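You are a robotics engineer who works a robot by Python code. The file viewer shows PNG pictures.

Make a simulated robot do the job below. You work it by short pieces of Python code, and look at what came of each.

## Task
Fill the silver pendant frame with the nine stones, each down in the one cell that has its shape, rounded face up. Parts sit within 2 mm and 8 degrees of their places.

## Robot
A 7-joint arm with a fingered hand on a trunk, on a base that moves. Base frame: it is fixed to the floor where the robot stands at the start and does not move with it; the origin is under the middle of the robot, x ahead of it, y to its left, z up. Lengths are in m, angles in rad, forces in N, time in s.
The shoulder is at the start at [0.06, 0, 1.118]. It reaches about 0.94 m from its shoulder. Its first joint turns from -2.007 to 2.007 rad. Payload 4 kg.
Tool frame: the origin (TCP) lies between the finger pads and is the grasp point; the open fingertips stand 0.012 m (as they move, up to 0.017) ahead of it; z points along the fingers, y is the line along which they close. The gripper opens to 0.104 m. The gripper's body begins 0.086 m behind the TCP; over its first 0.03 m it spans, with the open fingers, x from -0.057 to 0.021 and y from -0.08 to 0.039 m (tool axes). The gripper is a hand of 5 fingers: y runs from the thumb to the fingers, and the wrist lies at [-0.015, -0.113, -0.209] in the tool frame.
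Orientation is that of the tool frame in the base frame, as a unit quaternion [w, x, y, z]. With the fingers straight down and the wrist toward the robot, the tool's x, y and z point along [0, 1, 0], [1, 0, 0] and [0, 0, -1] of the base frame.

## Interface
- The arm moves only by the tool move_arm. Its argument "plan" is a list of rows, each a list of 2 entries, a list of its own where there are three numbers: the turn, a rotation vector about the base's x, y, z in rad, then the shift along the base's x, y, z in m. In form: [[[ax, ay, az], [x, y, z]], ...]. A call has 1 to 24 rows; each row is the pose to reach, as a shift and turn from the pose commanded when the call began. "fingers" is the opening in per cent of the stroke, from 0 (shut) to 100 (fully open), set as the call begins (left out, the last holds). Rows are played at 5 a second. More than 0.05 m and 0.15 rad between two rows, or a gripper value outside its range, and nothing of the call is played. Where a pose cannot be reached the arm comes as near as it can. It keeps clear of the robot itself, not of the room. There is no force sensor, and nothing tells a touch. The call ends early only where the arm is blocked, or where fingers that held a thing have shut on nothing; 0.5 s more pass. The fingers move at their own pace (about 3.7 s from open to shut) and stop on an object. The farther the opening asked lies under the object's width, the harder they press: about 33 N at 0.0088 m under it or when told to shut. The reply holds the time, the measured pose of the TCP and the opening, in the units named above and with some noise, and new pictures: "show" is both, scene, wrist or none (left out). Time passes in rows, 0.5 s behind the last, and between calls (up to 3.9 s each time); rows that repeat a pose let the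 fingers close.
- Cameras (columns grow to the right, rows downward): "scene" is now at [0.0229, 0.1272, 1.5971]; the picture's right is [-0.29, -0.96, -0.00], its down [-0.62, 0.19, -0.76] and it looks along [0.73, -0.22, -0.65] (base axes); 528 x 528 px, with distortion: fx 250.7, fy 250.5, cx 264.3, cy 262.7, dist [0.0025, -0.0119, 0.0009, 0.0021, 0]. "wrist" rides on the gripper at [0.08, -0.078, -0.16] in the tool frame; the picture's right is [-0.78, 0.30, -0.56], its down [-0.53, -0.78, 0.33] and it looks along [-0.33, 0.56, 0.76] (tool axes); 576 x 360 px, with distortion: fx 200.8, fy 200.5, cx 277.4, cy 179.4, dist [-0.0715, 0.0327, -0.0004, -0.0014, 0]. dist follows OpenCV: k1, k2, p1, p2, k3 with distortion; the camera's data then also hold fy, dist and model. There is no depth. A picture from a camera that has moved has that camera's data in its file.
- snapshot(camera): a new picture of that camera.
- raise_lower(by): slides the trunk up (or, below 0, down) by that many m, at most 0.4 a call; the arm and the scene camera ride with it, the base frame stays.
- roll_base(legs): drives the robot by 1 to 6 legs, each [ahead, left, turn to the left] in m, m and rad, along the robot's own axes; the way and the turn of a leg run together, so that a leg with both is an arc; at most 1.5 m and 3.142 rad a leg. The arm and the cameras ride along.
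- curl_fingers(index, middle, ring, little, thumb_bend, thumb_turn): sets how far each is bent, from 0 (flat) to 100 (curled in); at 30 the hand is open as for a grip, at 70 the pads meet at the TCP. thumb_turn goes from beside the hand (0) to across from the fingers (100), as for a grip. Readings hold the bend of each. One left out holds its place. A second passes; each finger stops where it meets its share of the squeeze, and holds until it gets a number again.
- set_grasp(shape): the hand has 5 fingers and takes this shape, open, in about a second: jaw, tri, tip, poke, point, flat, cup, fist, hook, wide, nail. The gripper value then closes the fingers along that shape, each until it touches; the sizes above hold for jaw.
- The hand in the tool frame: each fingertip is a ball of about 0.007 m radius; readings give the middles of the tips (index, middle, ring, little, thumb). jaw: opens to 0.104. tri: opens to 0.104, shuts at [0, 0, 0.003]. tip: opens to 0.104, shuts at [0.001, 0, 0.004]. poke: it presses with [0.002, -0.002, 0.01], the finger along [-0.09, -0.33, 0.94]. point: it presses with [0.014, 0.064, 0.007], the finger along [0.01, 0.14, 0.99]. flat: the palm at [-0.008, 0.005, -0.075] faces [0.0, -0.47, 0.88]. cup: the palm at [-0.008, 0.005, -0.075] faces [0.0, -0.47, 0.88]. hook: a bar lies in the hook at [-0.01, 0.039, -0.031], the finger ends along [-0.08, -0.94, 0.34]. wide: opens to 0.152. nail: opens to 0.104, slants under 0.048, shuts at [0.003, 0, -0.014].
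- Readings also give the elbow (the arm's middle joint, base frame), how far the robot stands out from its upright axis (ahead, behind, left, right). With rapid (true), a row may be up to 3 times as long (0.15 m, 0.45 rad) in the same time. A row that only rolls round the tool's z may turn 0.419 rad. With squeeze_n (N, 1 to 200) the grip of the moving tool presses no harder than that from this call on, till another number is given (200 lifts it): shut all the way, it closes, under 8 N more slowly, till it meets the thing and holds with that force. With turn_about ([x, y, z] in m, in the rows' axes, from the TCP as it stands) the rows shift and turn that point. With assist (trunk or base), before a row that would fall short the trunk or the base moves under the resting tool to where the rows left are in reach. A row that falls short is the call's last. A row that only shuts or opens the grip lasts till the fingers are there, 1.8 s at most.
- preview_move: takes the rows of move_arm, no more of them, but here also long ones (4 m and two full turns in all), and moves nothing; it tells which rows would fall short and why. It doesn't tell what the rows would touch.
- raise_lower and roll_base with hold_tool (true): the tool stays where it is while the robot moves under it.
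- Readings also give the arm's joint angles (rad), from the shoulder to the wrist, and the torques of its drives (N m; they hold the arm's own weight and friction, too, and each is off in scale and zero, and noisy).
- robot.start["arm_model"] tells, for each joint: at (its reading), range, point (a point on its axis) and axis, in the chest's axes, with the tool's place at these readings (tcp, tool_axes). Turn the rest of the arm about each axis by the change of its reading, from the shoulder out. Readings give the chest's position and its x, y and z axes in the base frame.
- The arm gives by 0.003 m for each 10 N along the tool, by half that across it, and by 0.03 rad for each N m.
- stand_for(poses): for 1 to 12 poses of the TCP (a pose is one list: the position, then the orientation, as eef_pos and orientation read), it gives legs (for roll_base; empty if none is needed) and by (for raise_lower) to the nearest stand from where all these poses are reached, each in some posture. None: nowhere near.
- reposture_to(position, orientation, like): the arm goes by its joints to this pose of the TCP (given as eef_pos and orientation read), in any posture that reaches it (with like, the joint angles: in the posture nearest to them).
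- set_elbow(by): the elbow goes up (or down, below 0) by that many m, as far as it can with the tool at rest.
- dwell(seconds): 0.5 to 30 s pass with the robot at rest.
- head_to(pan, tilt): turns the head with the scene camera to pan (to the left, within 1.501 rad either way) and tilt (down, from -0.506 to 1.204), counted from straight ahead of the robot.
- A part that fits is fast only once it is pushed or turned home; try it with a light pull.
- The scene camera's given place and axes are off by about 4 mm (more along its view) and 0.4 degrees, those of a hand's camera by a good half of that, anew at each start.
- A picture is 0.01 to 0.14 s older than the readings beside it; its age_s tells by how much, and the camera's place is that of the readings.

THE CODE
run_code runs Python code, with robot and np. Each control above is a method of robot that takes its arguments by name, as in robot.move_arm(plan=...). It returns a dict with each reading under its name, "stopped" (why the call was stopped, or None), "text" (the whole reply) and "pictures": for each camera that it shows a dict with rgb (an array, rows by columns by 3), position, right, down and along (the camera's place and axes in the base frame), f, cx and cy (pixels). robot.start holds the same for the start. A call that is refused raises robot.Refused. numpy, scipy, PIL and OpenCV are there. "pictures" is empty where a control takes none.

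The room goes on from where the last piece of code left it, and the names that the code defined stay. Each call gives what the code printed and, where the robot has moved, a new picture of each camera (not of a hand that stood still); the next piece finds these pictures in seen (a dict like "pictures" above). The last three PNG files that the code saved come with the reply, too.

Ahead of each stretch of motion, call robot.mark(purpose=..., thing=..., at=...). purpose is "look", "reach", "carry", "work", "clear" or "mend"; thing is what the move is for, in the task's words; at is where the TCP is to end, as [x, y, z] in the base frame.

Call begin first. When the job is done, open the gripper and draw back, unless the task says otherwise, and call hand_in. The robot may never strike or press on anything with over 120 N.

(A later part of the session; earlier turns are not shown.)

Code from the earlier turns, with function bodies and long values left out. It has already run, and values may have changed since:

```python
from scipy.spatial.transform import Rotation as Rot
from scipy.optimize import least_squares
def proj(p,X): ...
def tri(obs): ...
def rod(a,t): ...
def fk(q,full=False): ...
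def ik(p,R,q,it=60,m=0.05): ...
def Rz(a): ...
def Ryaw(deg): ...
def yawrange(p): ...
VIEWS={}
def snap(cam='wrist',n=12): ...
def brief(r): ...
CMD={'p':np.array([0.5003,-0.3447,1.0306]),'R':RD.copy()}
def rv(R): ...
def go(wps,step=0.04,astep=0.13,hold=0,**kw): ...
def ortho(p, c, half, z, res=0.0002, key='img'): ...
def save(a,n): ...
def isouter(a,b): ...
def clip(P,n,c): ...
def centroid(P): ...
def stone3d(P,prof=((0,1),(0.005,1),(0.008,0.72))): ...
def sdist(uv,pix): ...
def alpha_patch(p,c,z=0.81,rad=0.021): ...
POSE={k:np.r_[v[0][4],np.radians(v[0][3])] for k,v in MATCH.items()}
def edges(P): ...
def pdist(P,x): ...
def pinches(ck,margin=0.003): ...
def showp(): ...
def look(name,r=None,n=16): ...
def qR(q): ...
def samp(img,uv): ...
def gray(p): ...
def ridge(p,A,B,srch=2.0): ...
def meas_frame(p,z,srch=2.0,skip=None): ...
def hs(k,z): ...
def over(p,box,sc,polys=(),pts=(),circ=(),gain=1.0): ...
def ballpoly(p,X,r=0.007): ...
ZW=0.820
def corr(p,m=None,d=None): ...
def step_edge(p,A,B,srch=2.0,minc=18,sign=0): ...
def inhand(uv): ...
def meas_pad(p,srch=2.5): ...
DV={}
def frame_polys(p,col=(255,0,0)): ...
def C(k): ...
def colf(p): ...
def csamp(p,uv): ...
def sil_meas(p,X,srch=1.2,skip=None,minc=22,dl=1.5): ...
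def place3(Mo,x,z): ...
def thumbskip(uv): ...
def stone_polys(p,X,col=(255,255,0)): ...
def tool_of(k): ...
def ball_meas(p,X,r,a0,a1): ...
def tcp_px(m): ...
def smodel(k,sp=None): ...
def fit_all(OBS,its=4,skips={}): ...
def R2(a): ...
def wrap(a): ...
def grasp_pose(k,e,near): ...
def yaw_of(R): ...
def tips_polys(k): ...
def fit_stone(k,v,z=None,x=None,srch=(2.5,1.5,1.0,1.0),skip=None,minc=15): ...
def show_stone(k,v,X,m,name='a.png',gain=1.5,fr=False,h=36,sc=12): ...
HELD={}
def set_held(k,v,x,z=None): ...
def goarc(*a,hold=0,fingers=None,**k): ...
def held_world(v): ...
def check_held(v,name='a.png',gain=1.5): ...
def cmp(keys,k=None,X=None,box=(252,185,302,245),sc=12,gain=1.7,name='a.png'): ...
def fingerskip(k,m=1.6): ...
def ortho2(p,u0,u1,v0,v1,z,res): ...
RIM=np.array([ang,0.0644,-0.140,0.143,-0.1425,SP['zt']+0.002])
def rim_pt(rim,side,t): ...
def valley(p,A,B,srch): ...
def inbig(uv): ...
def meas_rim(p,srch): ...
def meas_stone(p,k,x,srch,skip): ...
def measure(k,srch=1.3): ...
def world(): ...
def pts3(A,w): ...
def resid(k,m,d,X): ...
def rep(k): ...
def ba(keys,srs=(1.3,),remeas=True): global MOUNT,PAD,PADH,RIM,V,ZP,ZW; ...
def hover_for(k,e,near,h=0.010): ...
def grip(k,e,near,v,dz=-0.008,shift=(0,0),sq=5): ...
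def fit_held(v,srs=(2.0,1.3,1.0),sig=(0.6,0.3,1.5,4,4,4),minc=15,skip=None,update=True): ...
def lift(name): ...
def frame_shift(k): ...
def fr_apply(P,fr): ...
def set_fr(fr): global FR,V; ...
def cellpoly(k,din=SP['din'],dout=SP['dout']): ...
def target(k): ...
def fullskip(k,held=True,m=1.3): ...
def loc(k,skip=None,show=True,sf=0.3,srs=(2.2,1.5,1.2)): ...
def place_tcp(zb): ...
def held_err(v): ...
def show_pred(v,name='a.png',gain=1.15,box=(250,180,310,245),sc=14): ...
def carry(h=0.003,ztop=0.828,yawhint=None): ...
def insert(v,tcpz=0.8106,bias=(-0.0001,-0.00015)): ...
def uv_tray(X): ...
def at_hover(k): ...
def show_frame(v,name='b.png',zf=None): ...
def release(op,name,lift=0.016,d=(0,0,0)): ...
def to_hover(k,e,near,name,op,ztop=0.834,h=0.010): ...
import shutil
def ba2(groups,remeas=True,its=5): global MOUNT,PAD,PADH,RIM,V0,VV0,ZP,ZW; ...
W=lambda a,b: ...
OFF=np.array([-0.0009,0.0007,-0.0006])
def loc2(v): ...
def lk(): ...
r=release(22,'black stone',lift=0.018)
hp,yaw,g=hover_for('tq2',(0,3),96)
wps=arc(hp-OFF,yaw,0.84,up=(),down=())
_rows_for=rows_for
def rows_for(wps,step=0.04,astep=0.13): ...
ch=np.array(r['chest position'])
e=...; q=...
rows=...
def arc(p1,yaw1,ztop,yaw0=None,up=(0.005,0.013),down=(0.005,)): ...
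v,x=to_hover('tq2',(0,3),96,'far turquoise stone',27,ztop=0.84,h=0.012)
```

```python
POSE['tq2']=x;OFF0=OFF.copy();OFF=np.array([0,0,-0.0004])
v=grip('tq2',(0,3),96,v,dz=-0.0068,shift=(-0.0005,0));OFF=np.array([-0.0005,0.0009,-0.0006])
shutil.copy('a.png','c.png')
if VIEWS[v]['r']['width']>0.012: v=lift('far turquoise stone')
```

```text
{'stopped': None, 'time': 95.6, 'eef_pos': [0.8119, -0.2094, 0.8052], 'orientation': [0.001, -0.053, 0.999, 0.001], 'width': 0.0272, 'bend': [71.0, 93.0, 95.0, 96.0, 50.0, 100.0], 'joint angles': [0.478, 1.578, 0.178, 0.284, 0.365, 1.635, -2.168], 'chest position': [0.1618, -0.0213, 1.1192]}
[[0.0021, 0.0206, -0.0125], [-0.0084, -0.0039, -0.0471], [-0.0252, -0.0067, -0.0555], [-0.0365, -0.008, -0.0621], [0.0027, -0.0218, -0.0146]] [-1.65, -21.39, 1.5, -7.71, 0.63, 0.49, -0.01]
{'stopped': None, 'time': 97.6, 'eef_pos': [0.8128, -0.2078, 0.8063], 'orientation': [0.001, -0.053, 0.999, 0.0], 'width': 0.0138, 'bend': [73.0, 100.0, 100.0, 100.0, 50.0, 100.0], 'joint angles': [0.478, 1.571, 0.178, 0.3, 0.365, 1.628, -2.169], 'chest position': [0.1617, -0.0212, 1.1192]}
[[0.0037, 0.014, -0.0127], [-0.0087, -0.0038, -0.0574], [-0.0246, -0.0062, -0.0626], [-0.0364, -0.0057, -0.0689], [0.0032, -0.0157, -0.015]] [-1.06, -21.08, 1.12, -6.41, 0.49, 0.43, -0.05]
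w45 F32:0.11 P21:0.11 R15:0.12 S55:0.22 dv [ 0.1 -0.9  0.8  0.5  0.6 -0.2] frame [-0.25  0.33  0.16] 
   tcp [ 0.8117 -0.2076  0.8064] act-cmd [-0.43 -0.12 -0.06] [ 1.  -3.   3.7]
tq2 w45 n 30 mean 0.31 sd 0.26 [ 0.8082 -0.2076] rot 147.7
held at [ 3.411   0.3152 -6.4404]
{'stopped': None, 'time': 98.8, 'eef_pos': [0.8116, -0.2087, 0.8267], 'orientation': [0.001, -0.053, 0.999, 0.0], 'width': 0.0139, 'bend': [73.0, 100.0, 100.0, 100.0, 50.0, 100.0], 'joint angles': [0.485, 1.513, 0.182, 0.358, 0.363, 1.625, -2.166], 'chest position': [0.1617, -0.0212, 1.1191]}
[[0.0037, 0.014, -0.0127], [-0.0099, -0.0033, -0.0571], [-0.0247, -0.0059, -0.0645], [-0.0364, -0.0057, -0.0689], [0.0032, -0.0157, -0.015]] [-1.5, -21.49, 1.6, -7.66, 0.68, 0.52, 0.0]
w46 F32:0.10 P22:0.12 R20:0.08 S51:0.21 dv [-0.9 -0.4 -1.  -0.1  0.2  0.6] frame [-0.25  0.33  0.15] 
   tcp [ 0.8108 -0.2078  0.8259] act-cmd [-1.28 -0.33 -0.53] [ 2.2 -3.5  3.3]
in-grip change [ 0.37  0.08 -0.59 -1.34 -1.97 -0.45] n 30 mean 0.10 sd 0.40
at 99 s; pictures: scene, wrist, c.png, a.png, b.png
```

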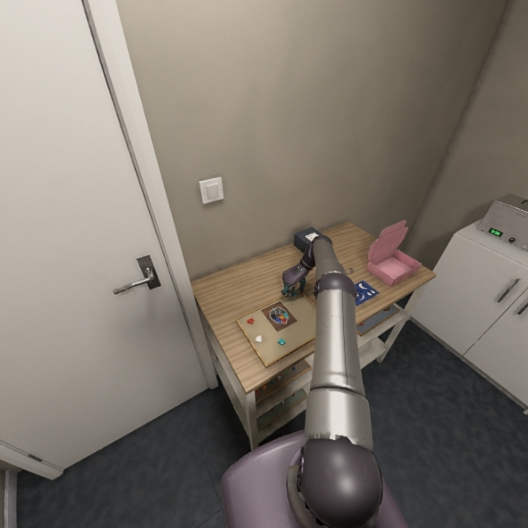

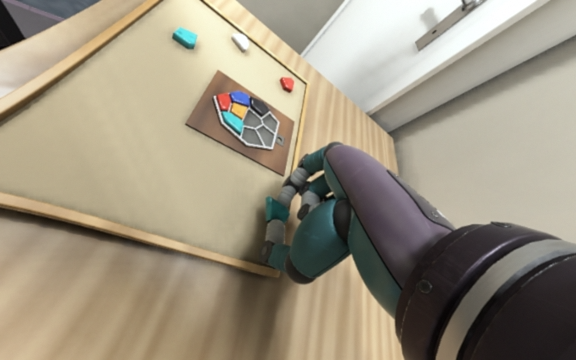

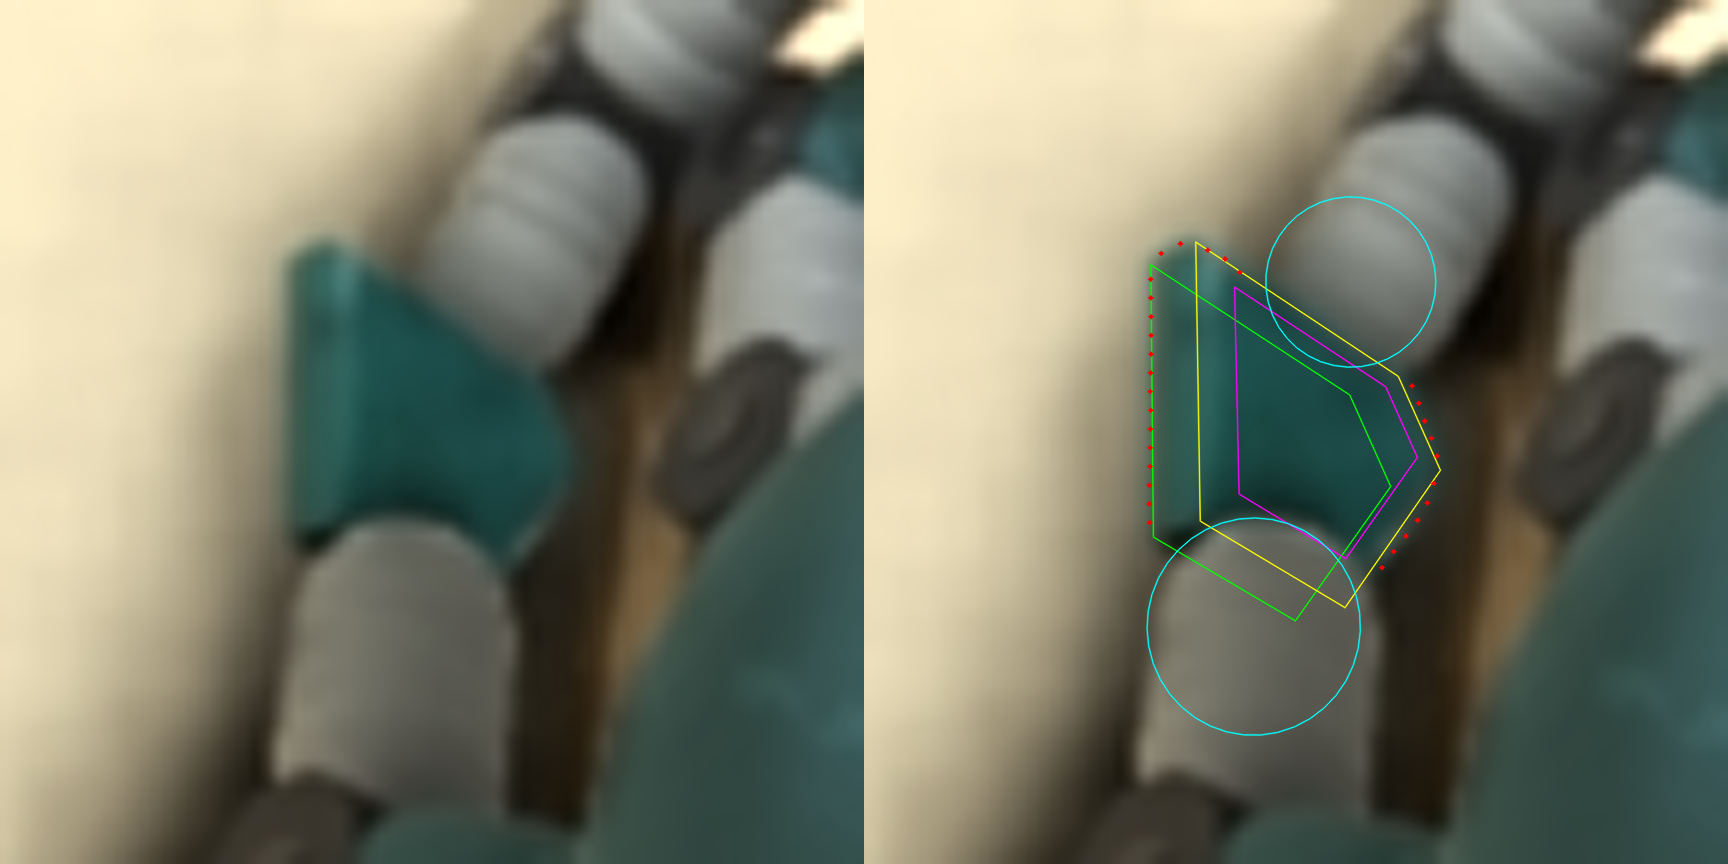

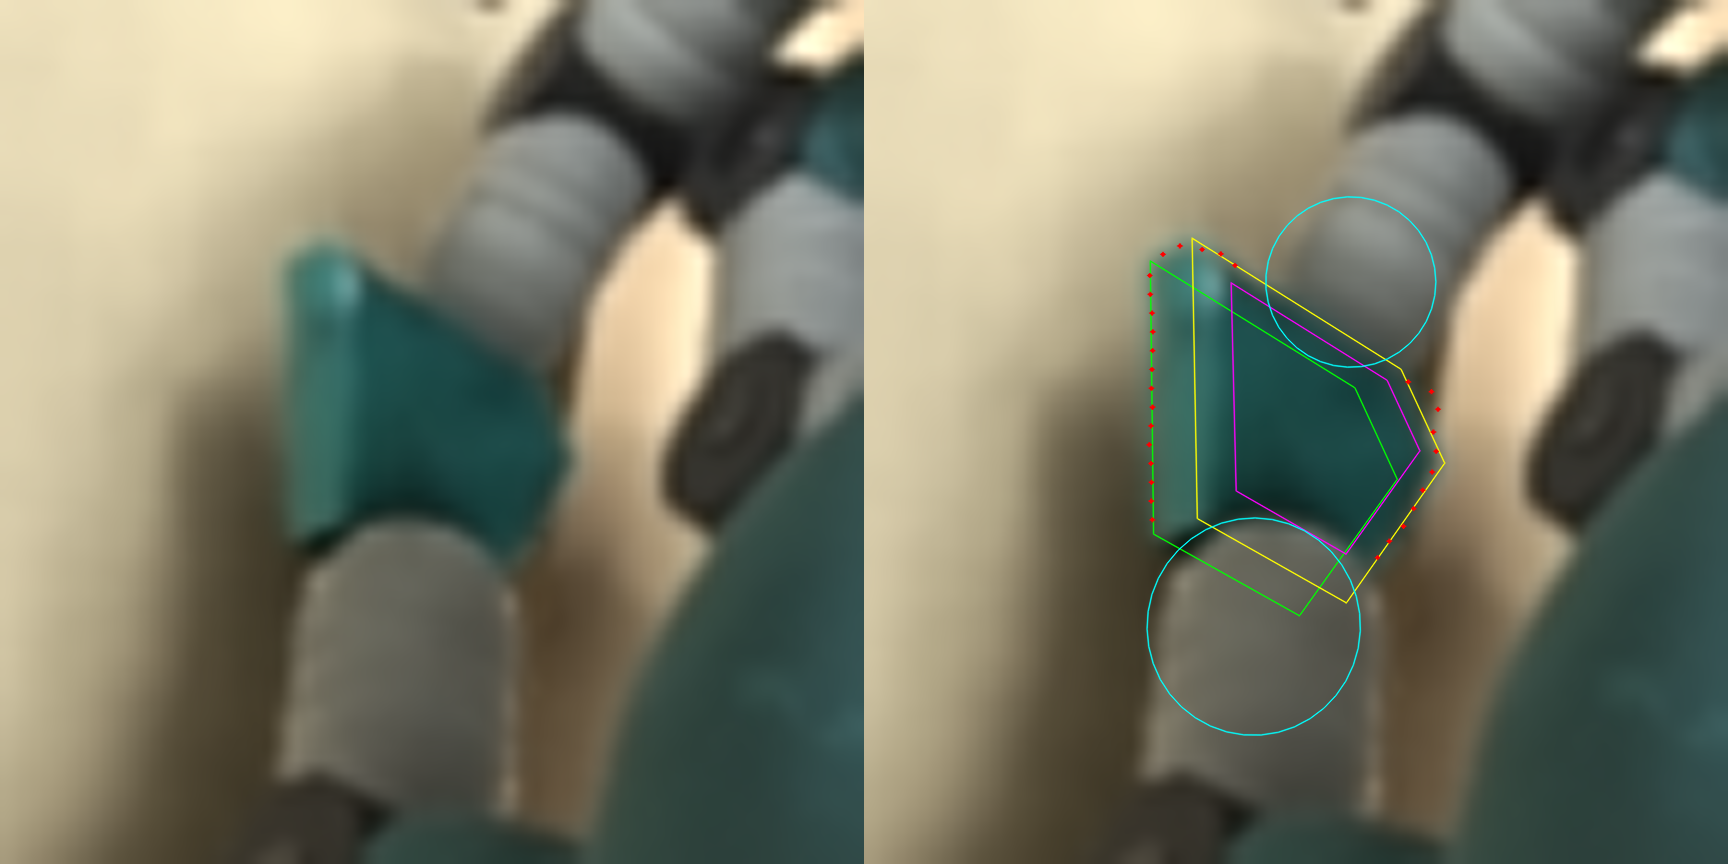

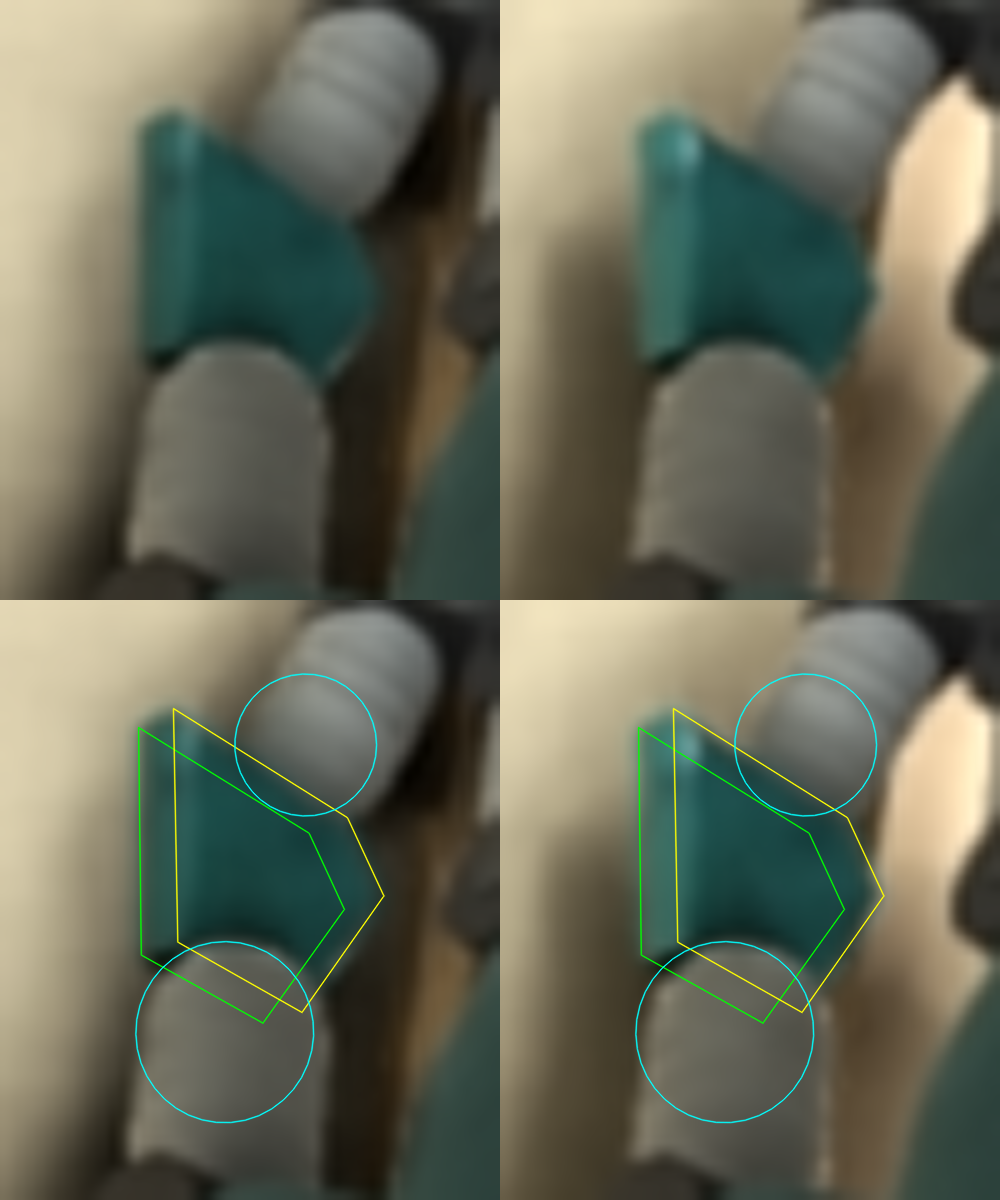

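```python
HELD['p']=HELD['p0']+[0,0,0.0003];HELD['R']=HELD['R0']
v=carry(h=0.0045,ztop=0.834)
```

```text
{'stopped': None, 'time': 103.9, 'eef_pos': [0.7456, -0.1437, 0.8167], 'orientation': [-0.002, 0.944, 0.331, 0.0], 'width': 0.0137, 'bend': [73.0, 100.0, 100.0, 100.0, 50.0, 100.0], 'joint angles': [0.585, 1.04, 0.639, 1.735, 1.306, -0.855, -1.005], 'chest position': [0.1625, -0.0209, 1.1184]}
[[0.0027, 0.0131, -0.0126], [-0.0099, -0.0033, -0.0571], [-0.0249, -0.0057, -0.064], [-0.0364, -0.0057, -0.0689], [0.0024, -0.0173, -0.0141]] [-2.05, -15.41, 4.07, -4.28, -0.44, -0.51, -0.07]
w47 F21:0.05 P16:0.05 R15:0.07 S98:0.27 dv [ 0.4 -0.2  0.  -0.1 -0.   0.8] frame [ 0.03  0.41 -0.13] 
   tcp [ 0.7466 -0.143   0.8162] act-cmd [-0.62  1.27 -1.13] [2.9 2.  5.2]
pred err mm [-0.31  0.35  3.97] deg 0.6
at 104 s; pictures: scene, wrist, a.png, b.png
```

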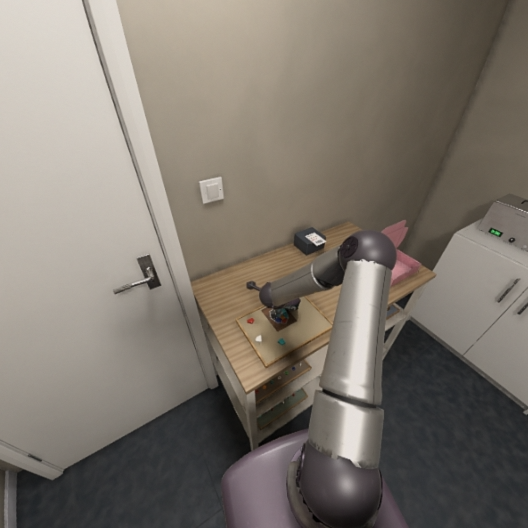

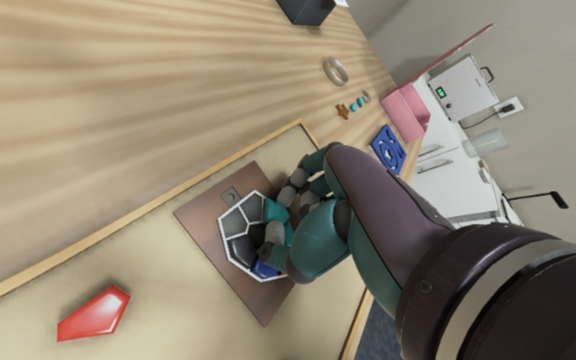

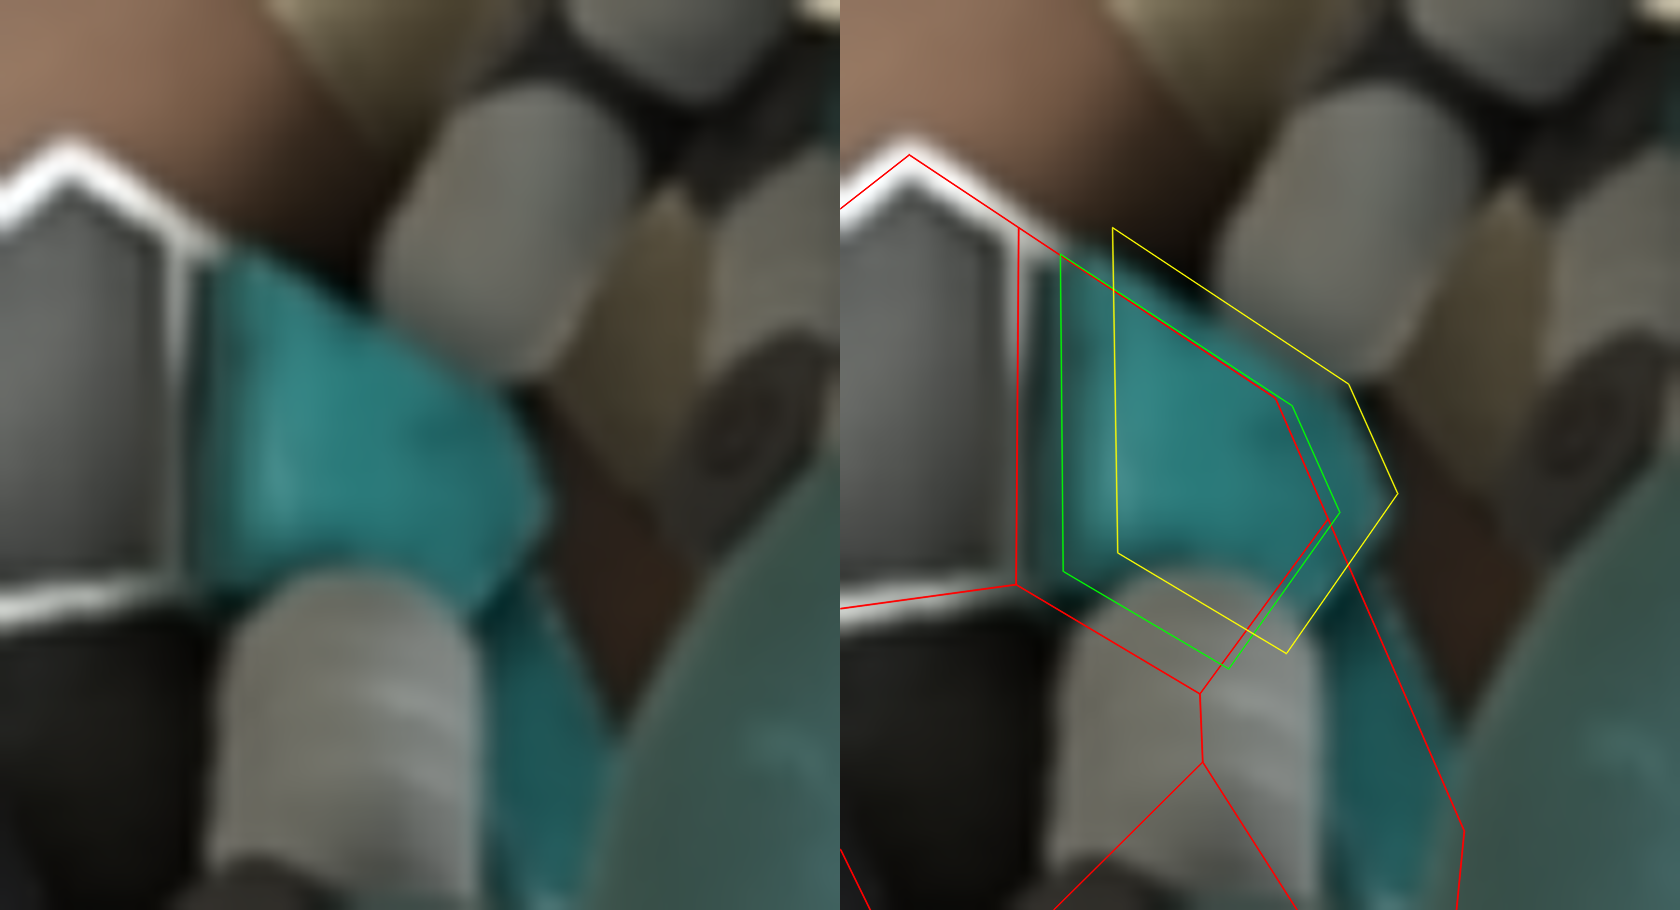

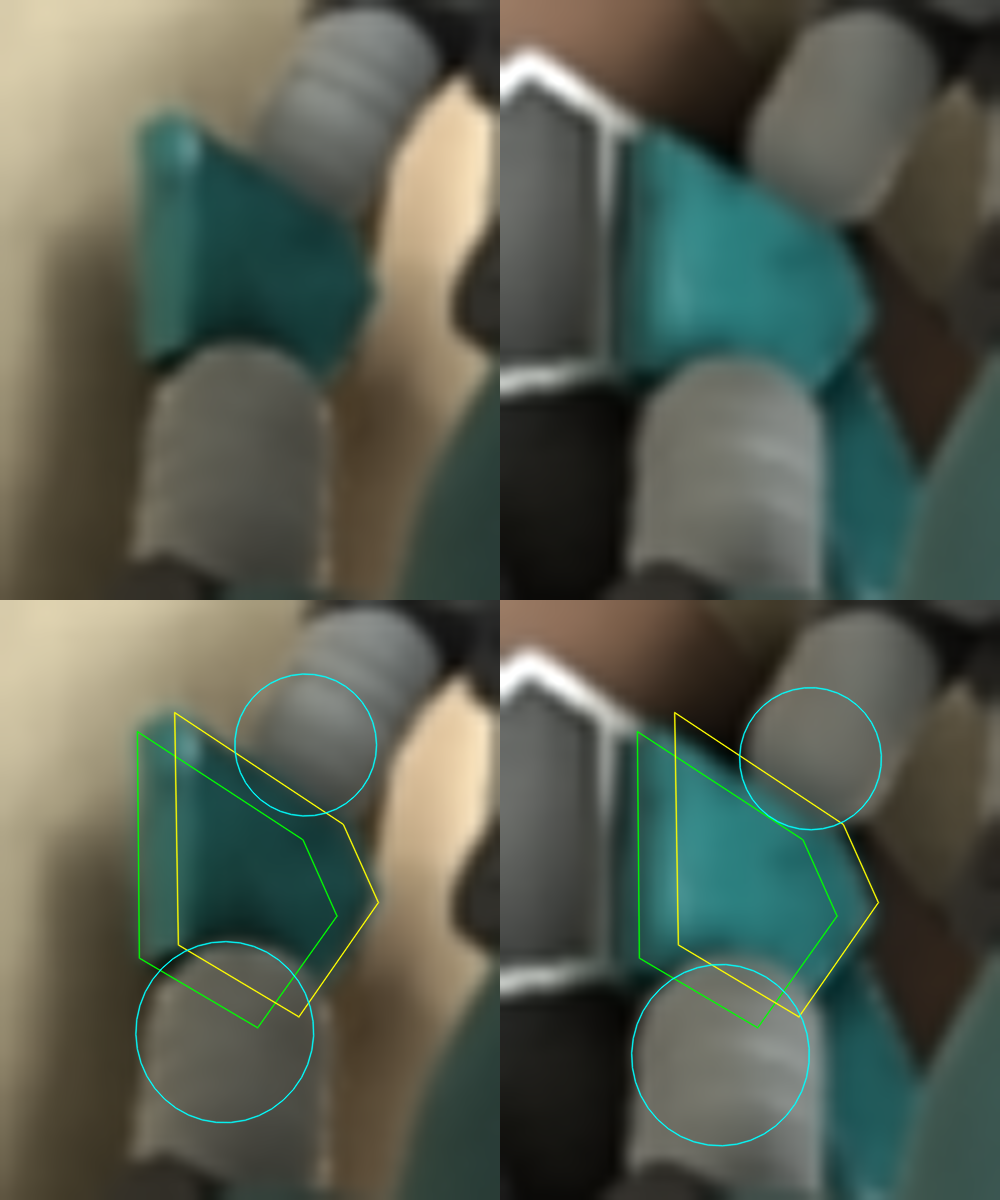

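```python
Hs=dict(HELD)
def chroma_view(v,w,name):
    p=dict(VIEWS[v]);a=p['img']@np.array(w,np.float32);p['img']=np.repeat((a*2+40)[...,None],3,2).astype(np.float32);p.pop('cf');VIEWS[name]=p;DV[name]=DV[v];colf(p)
HELD['p']=HELD['p']+[0,-0.001,0.0005]
y=fit_held(v,srs=(2.0,1.5,1.0,1.0),sig=(0.5,0.4,1.5,4,8,3))
pc=C(v);p_,R_=held_world(v);X=smodel('tq2')@R_.T+p_;chroma_view(v,[-1,.5,.5],'tmp');chroma_view('w46',[-1,.5,.5],'tmp2');box=(255,190,297,235)
save(np.hstack([over(C('tmp2'),box,14),over(C('tmp'),box,14),over(C('tmp'),box,14,stone_polys(pc,X))]),'b.png');print(held_err(v))
```

```text
in-grip change [ 1.15  0.18 -2.56 23.04 -5.27  0.96] n 31 mean 0.06 sd 0.51
(array([-0.0012,  0.0027,  0.0064]), np.float64(-0.007489100093687017))
at 104 s; pictures: a.png, b.png
```

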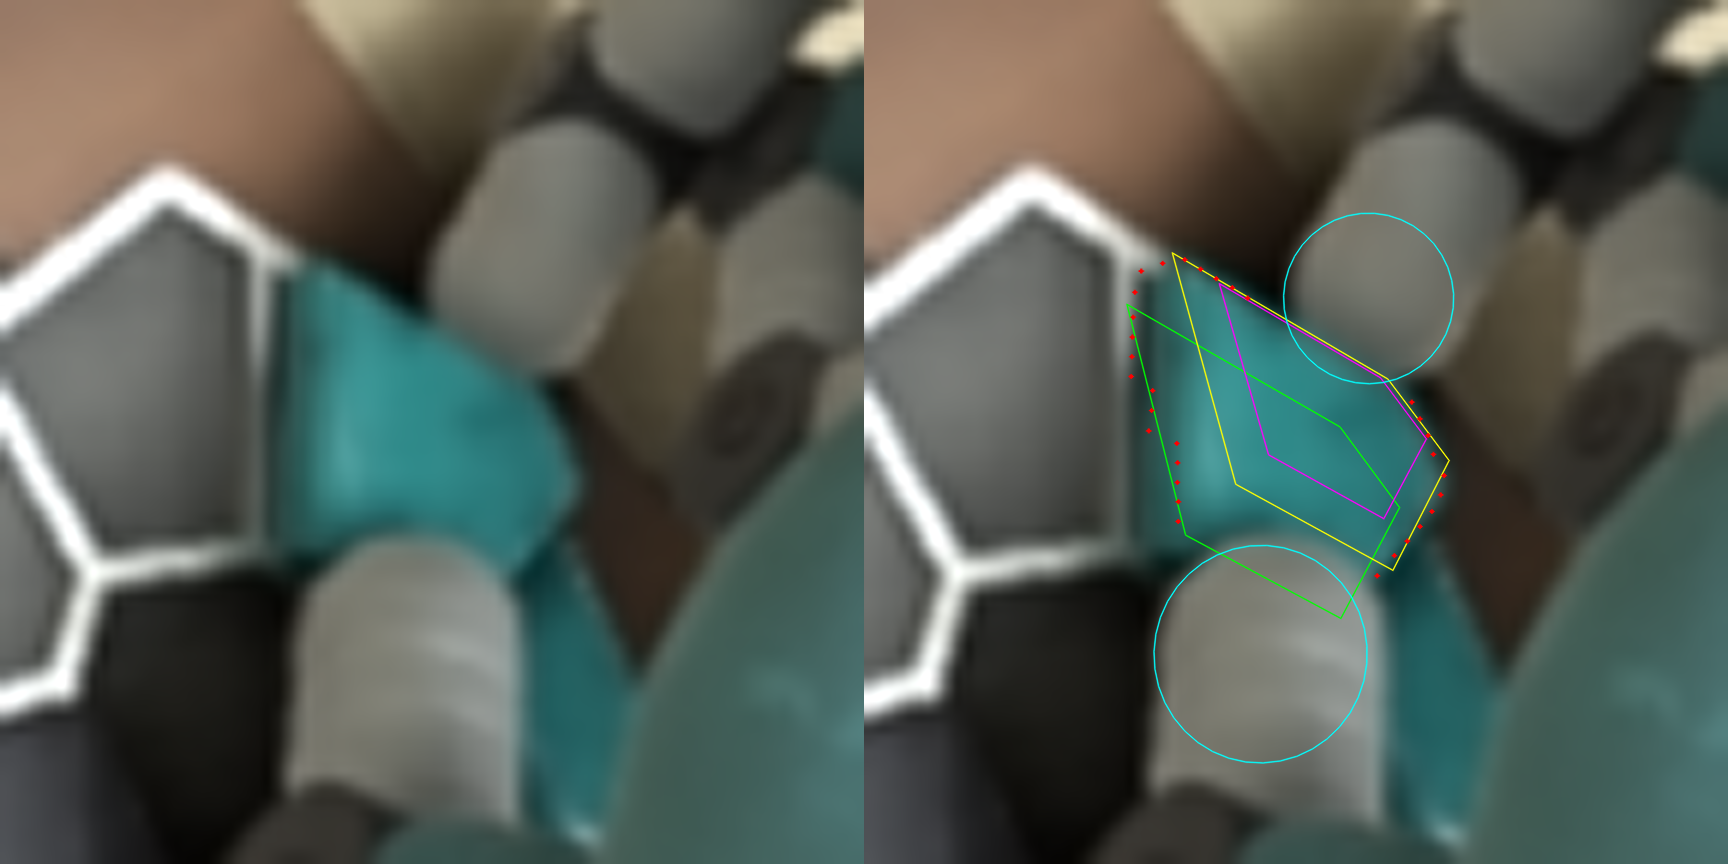

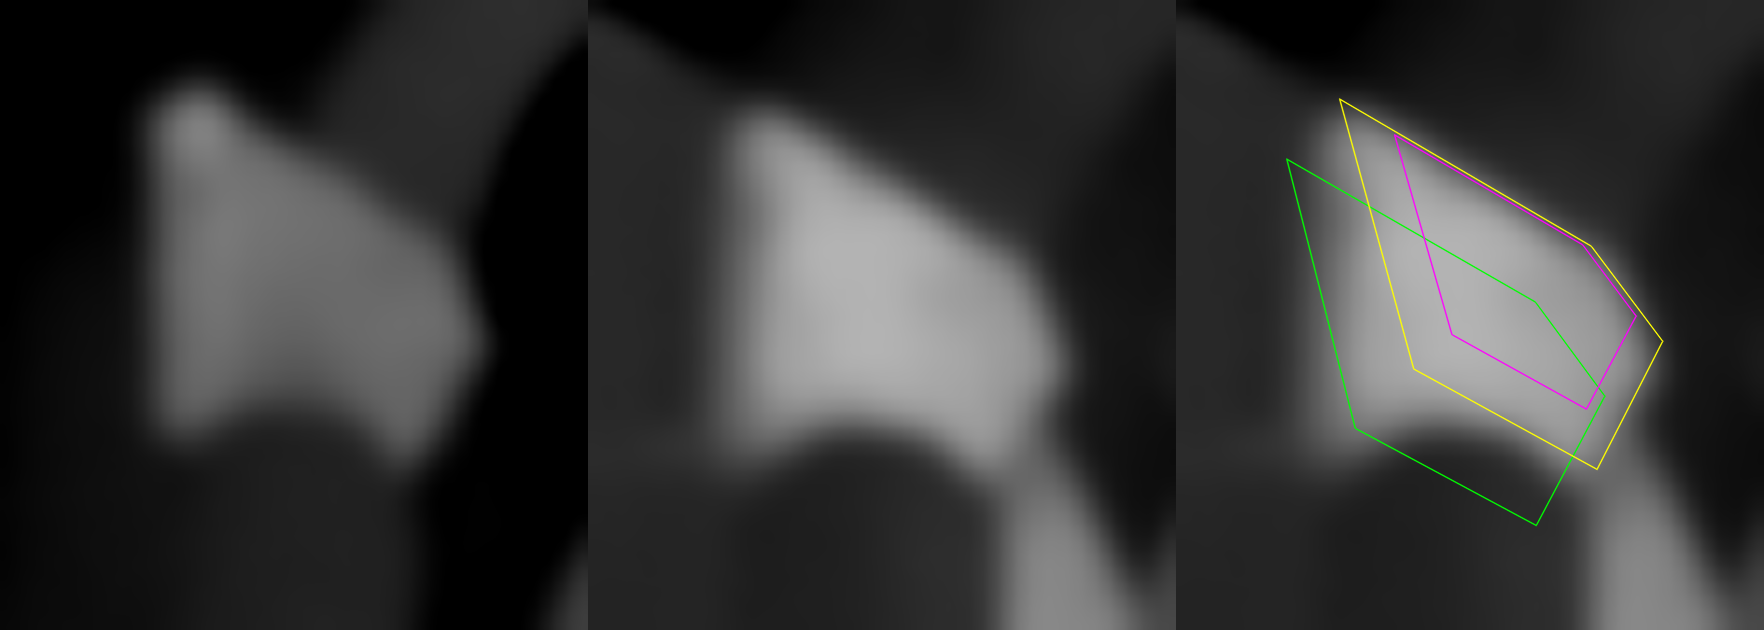

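```python
HELD.update(Hs);D=Rot.from_rotvec([0,np.radians(-5),0]).as_matrix();cen=np.array([0,0,.004]);R_=D@HELD['R'];HELD['p']=HELD['p']+[0,-0.0012,0.001]+HELD['R']@cen-R_@cen;HELD['R']=R_
pp=dict(VIEWS[v]);a=pp['img']@np.array([-1,.5,.5],np.float32)/(pp['img'].mean(2)+12);pp['img']=np.repeat((a*220+50)[...,None],3,2).astype(np.float32);pp.pop('cf');VIEWS['tmp']=pp;colf(pp)
def hp_():p_,R_=held_world(v);return stone_polys(pc,smodel('tq2')@R_.T+p_)
i1=[over(pc,box,14,hp_(),gain=1.6),over(C('tmp'),box,14,hp_())];print(held_err(v))
y=fit_held('tmp',srs=(1.0,1.0),sig=(0.3,0.3,1.0,1.5,3,2),skip=lambda uv:fingerskip(v)(uv) or (uv[0][0]>283 and uv[0][1]>218));print(held_err(v))
save(np.vstack([np.hstack(i1),np.hstack([over(pc,box,14,hp_(),gain=1.6),over(C('tmp'),box,14,hp_())])]),'b.png')
```

```text
(array([-0.0013,  0.0011,  0.003 ]), np.float64(0.010060238086910185))
in-grip change [ 2.36 -0.4  -2.24 -2.55 -5.15  3.47] n 29 mean 0.38 sd 0.54
(array([0.0001, 0.0025, 0.0053]), np.float64(-0.052441493260904984))
at 104 s; pictures: a.png, b.png
```

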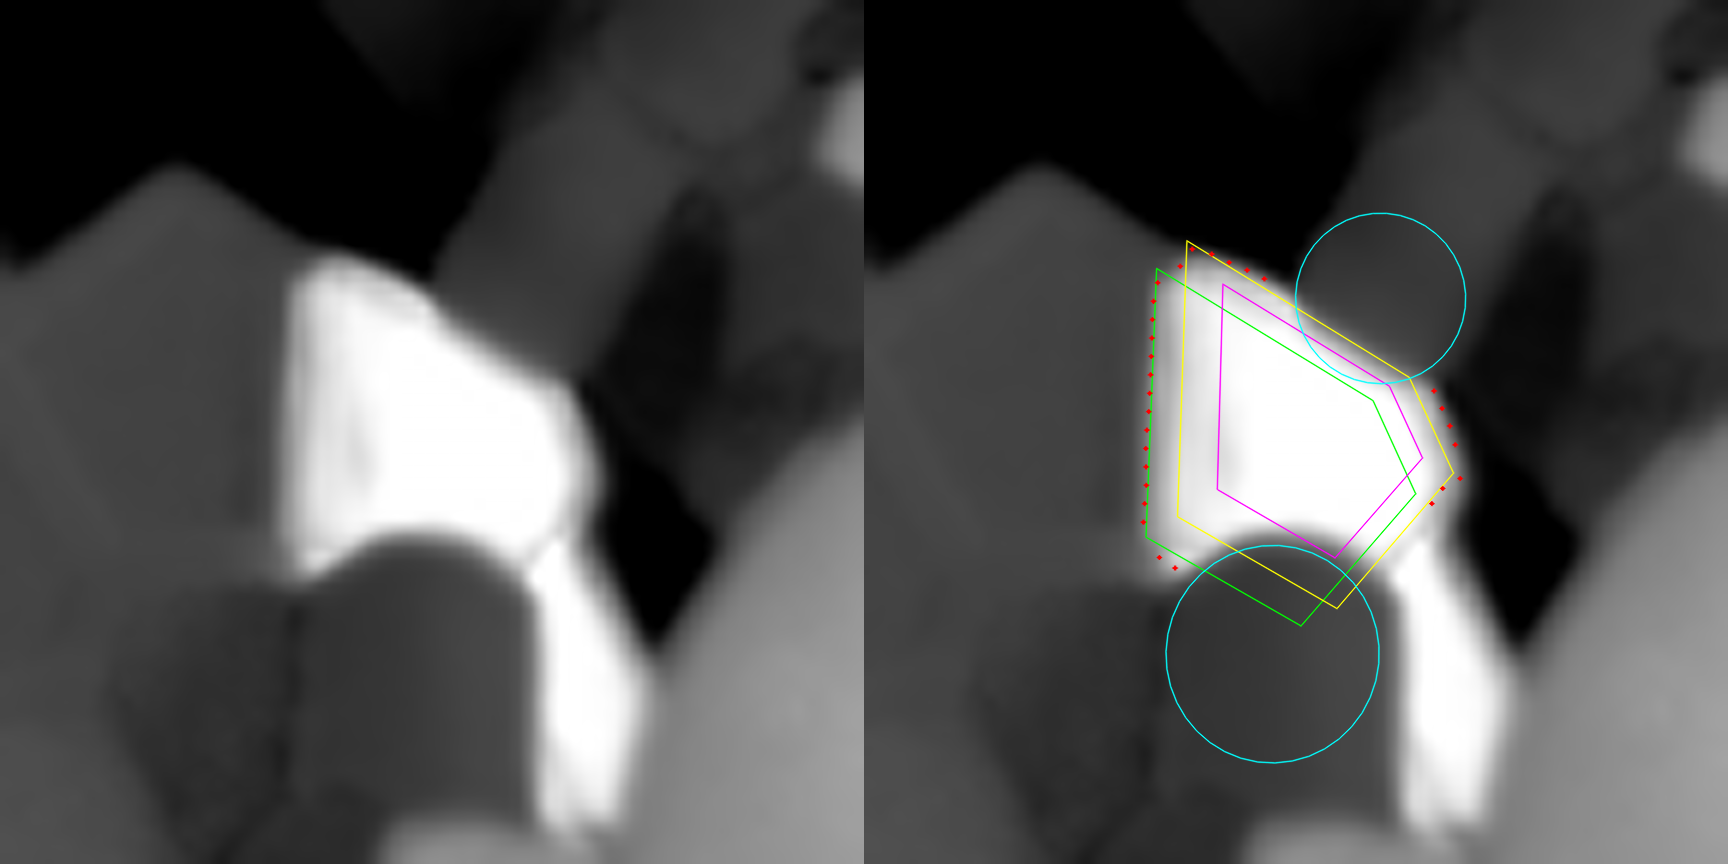

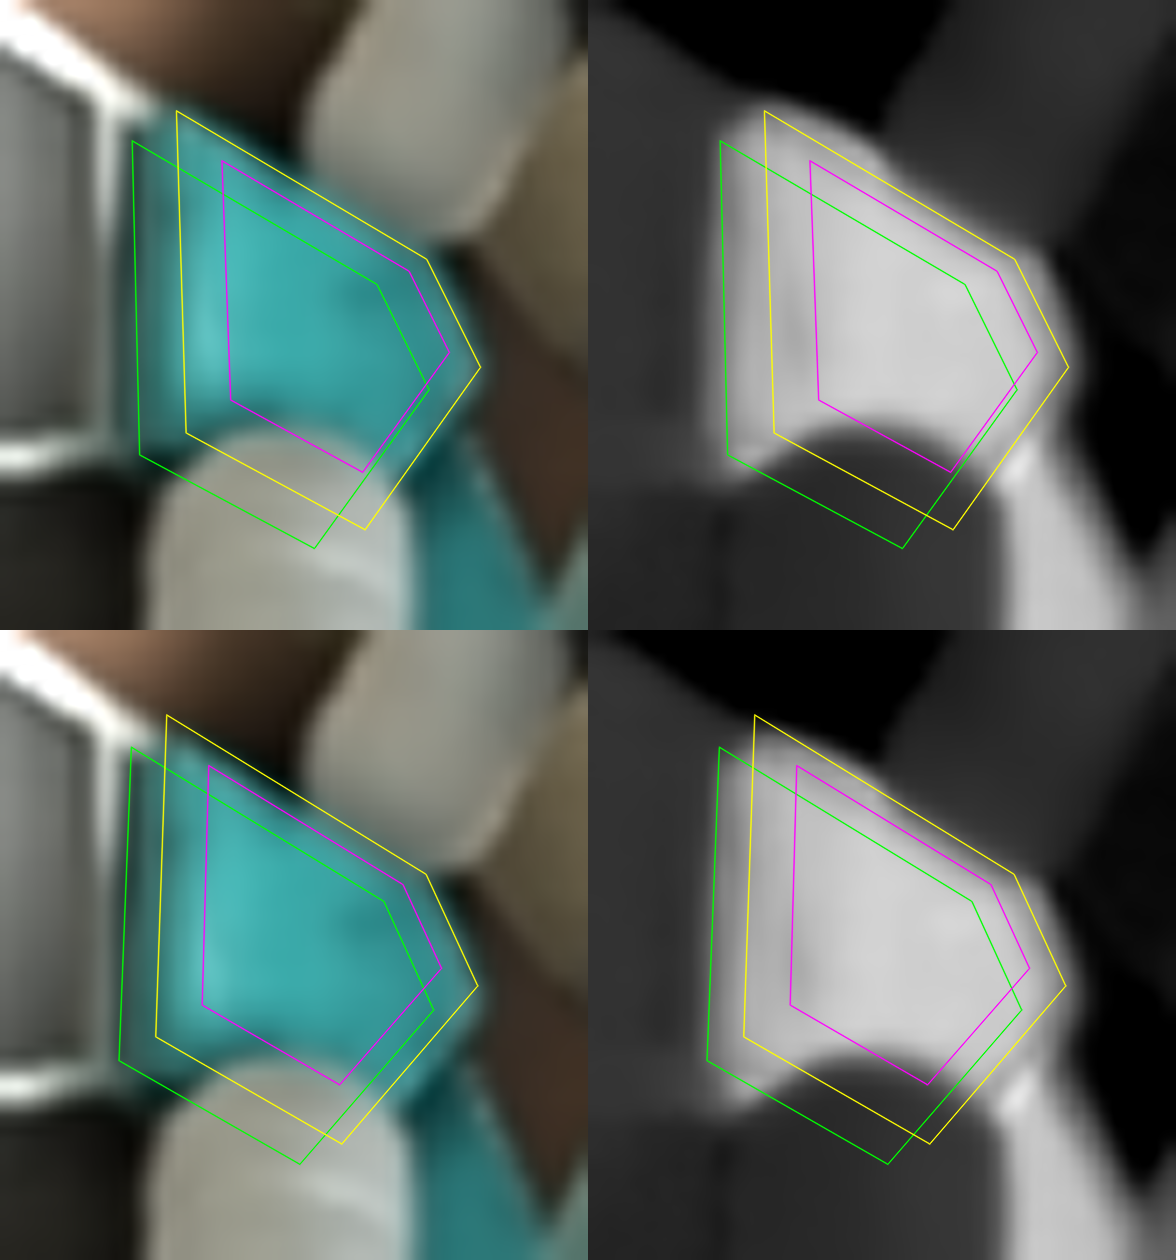

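```python
HELD.update(Hs);tp,Rt=tool_of(v);Mo=smodel('tq2');n=len(Mo)//3
def pose_(y):
    D=Rot.from_rotvec(np.radians(y[3:])).as_matrix();R=D@Hs['R'];return Hs['p']+y[:3]*1e-3+Hs['R']@cen-R@cen,R
def UV(y):q,R=pose_(y);return proj(pc,(Mo@R.T+q)@Rt.T+tp)
u0=UV(np.zeros(6));print(u0[:2*n].round(1))
top=n+np.argmin(u0[n:2*n,1]);rt=n+np.argmax(u0[n:2*n,0]);ur=n+np.argsort(u0[n:2*n,1])[1];bl=np.argmax(u0[:n,1]-2*u0[:n,0])
obs=[(top,(-1.7,1.6),.4),(ur,(-.6,1.4),.4),(rt,(-.8,1.4),.4),(top-n,(-.8,1.6),.6),(bl,(-1.5,1.8),.5),(ur+n,(-.3,1.8),.6)]
R=least_squares(lambda y:np.r_[np.ravel([(UV(y)[i]-u0[i]-d)/s_ for i,d,s_ in obs]),(y-[0,-.7,1,0,0,0])/[.5,.3,1.5,4,6,2]],np.zeros(6));print(R.x,np.sqrt(np.diag(np.linalg.inv(R.jac.T@R.jac))),R.fun.round(1))
HELD['p'],HELD['R']=pose_(R.x);show_pred(v,gain=1.5);p_,R_=held_world(v);print((Mo[:n]@R_.T+p_)[:,2]-ZW)
```

```text
[[265.2 197.7]
 [281.8 208.5]
 [285.2 216.1]
 [277.3 227.3]
 [265.4 220.3]
 [269.  195.8]
 [285.8 206.9]
 [289.3 214.8]
 [281.4 226.2]
 [269.3 219. ]]
[-0.3304 -0.9351  1.7472 -2.33   -3.9902  0.5673] [0.2788 0.2542 0.54   2.8683 2.4057 1.2796] [ 0.6  0.1 -0.4 -0.1  0.3 -0.1 -0.2  0.   0.5 -0.7 -1.2 -0.7 -0.7 -0.8  0.5 -0.6 -0.7  0.3]
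pred err mm [-1.27  0.57  2.24] deg 0.0
[0.0017 0.003  0.0032 0.0024 0.0015]
at 104 s; pictures: a.png
```

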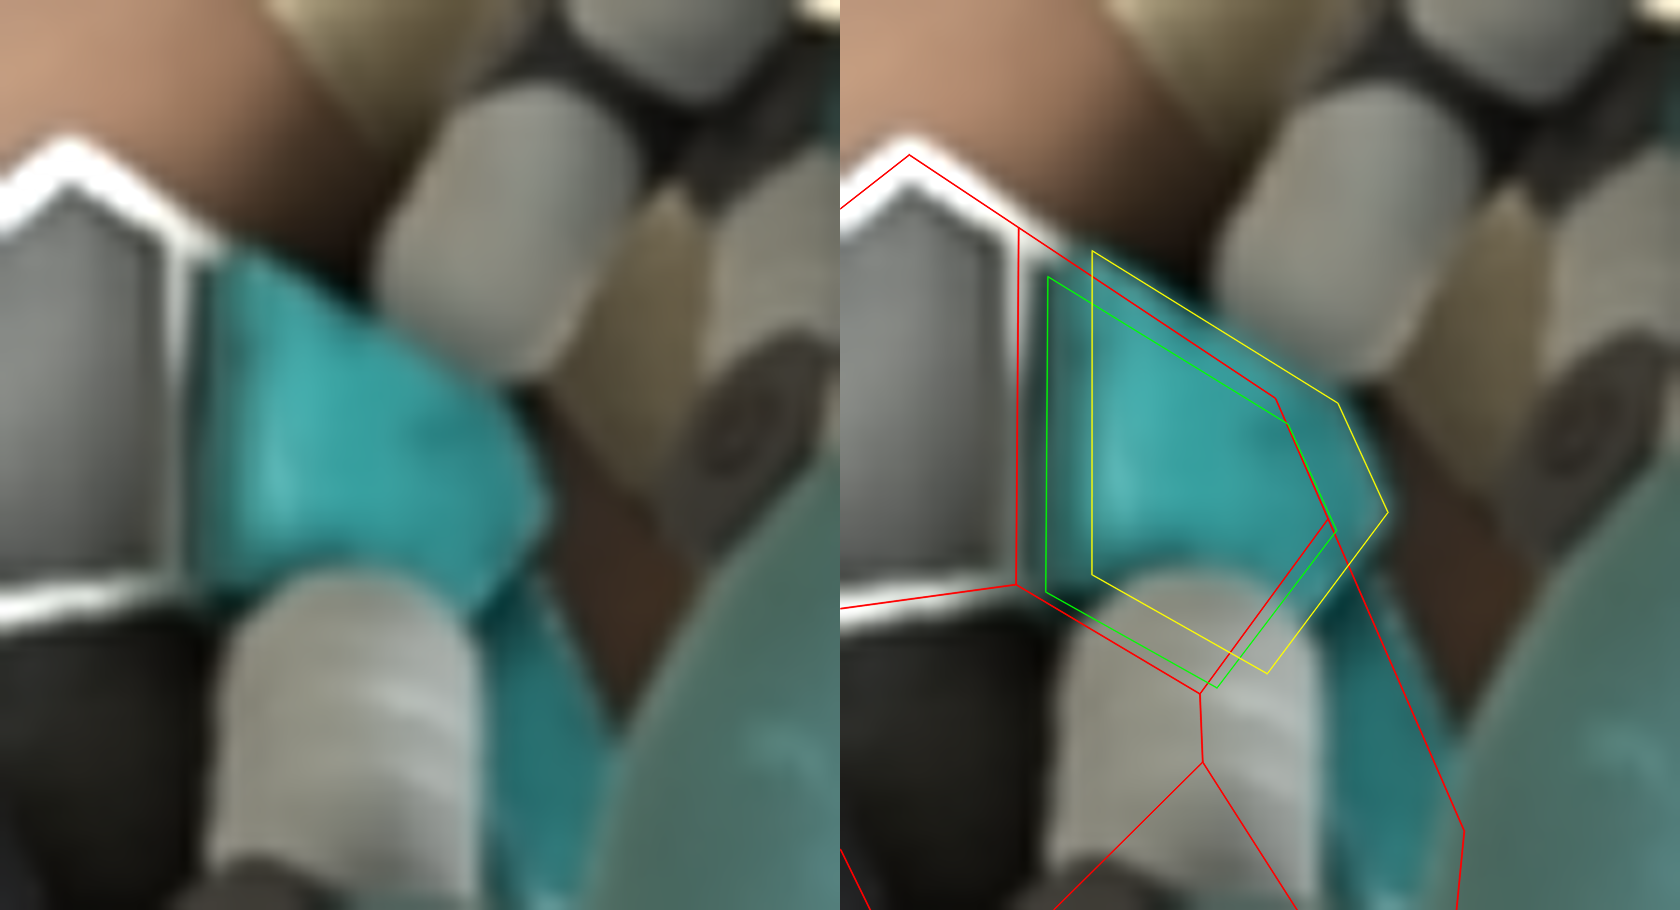

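```python
def insert(v,tcpz=0.8106,bias=(0,0),fr=(0.35,0.7,1)):
    e,a=held_err(v);tp,Rt=tool_of(v);Rn=Rz(-a)@CMD['R'];d=np.r_[-e[:2]+bias,0]-(Rn-CMD['R'])@HELD['p'];dz=tcpz-tp[2];P=CMD['p']+d
    r=go([(P+[0,0,dz*f],Rn) for f in fr]);print(r['fingertips'],r['joint torques'])
    v2=lk();show_pred(v2,gain=1.4);cmp([v,v2],name='b.png',gain=1.3,sc=10);return v2
v=insert(v,tcpz=0.8118,fr=(0.03,0.5,1))
```

```text
{'stopped': None, 'time': 104.9, 'eef_pos': [0.7471, -0.1453, 0.8123], 'orientation': [-0.002, 0.944, 0.331, 0.0], 'width': 0.0137, 'bend': [73.0, 100.0, 100.0, 100.0, 50.0, 100.0], 'joint angles': [0.581, 1.051, 0.632, 1.724, 1.3, -0.853, -1.002], 'chest position': [0.1624, -0.021, 1.1184]}
[[0.0027, 0.0131, -0.0126], [-0.0099, -0.0033, -0.0571], [-0.0249, -0.0057, -0.064], [-0.0364, -0.0057, -0.0689], [0.0024, -0.0173, -0.0141]] [-2.3, -15.4, 4.28, -4.42, -0.59, -0.19, 0.02]
w48 F19:0.04 P16:0.08 R14:0.09 S105:0.27 dv [ 0.7 -0.3 -1.6  0.1 -0.3 -0.8] frame [ 0.13  0.46 -0.03] 
   tcp [ 0.7484 -0.1443  0.8122] act-cmd [-0.13  0.55 -0.72] [2.6 2.6 5.7]
pred err mm [ 0.37 -0.78 -1.78] deg -0.1
at 105 s; pictures: scene, wrist, a.png, b.png
```

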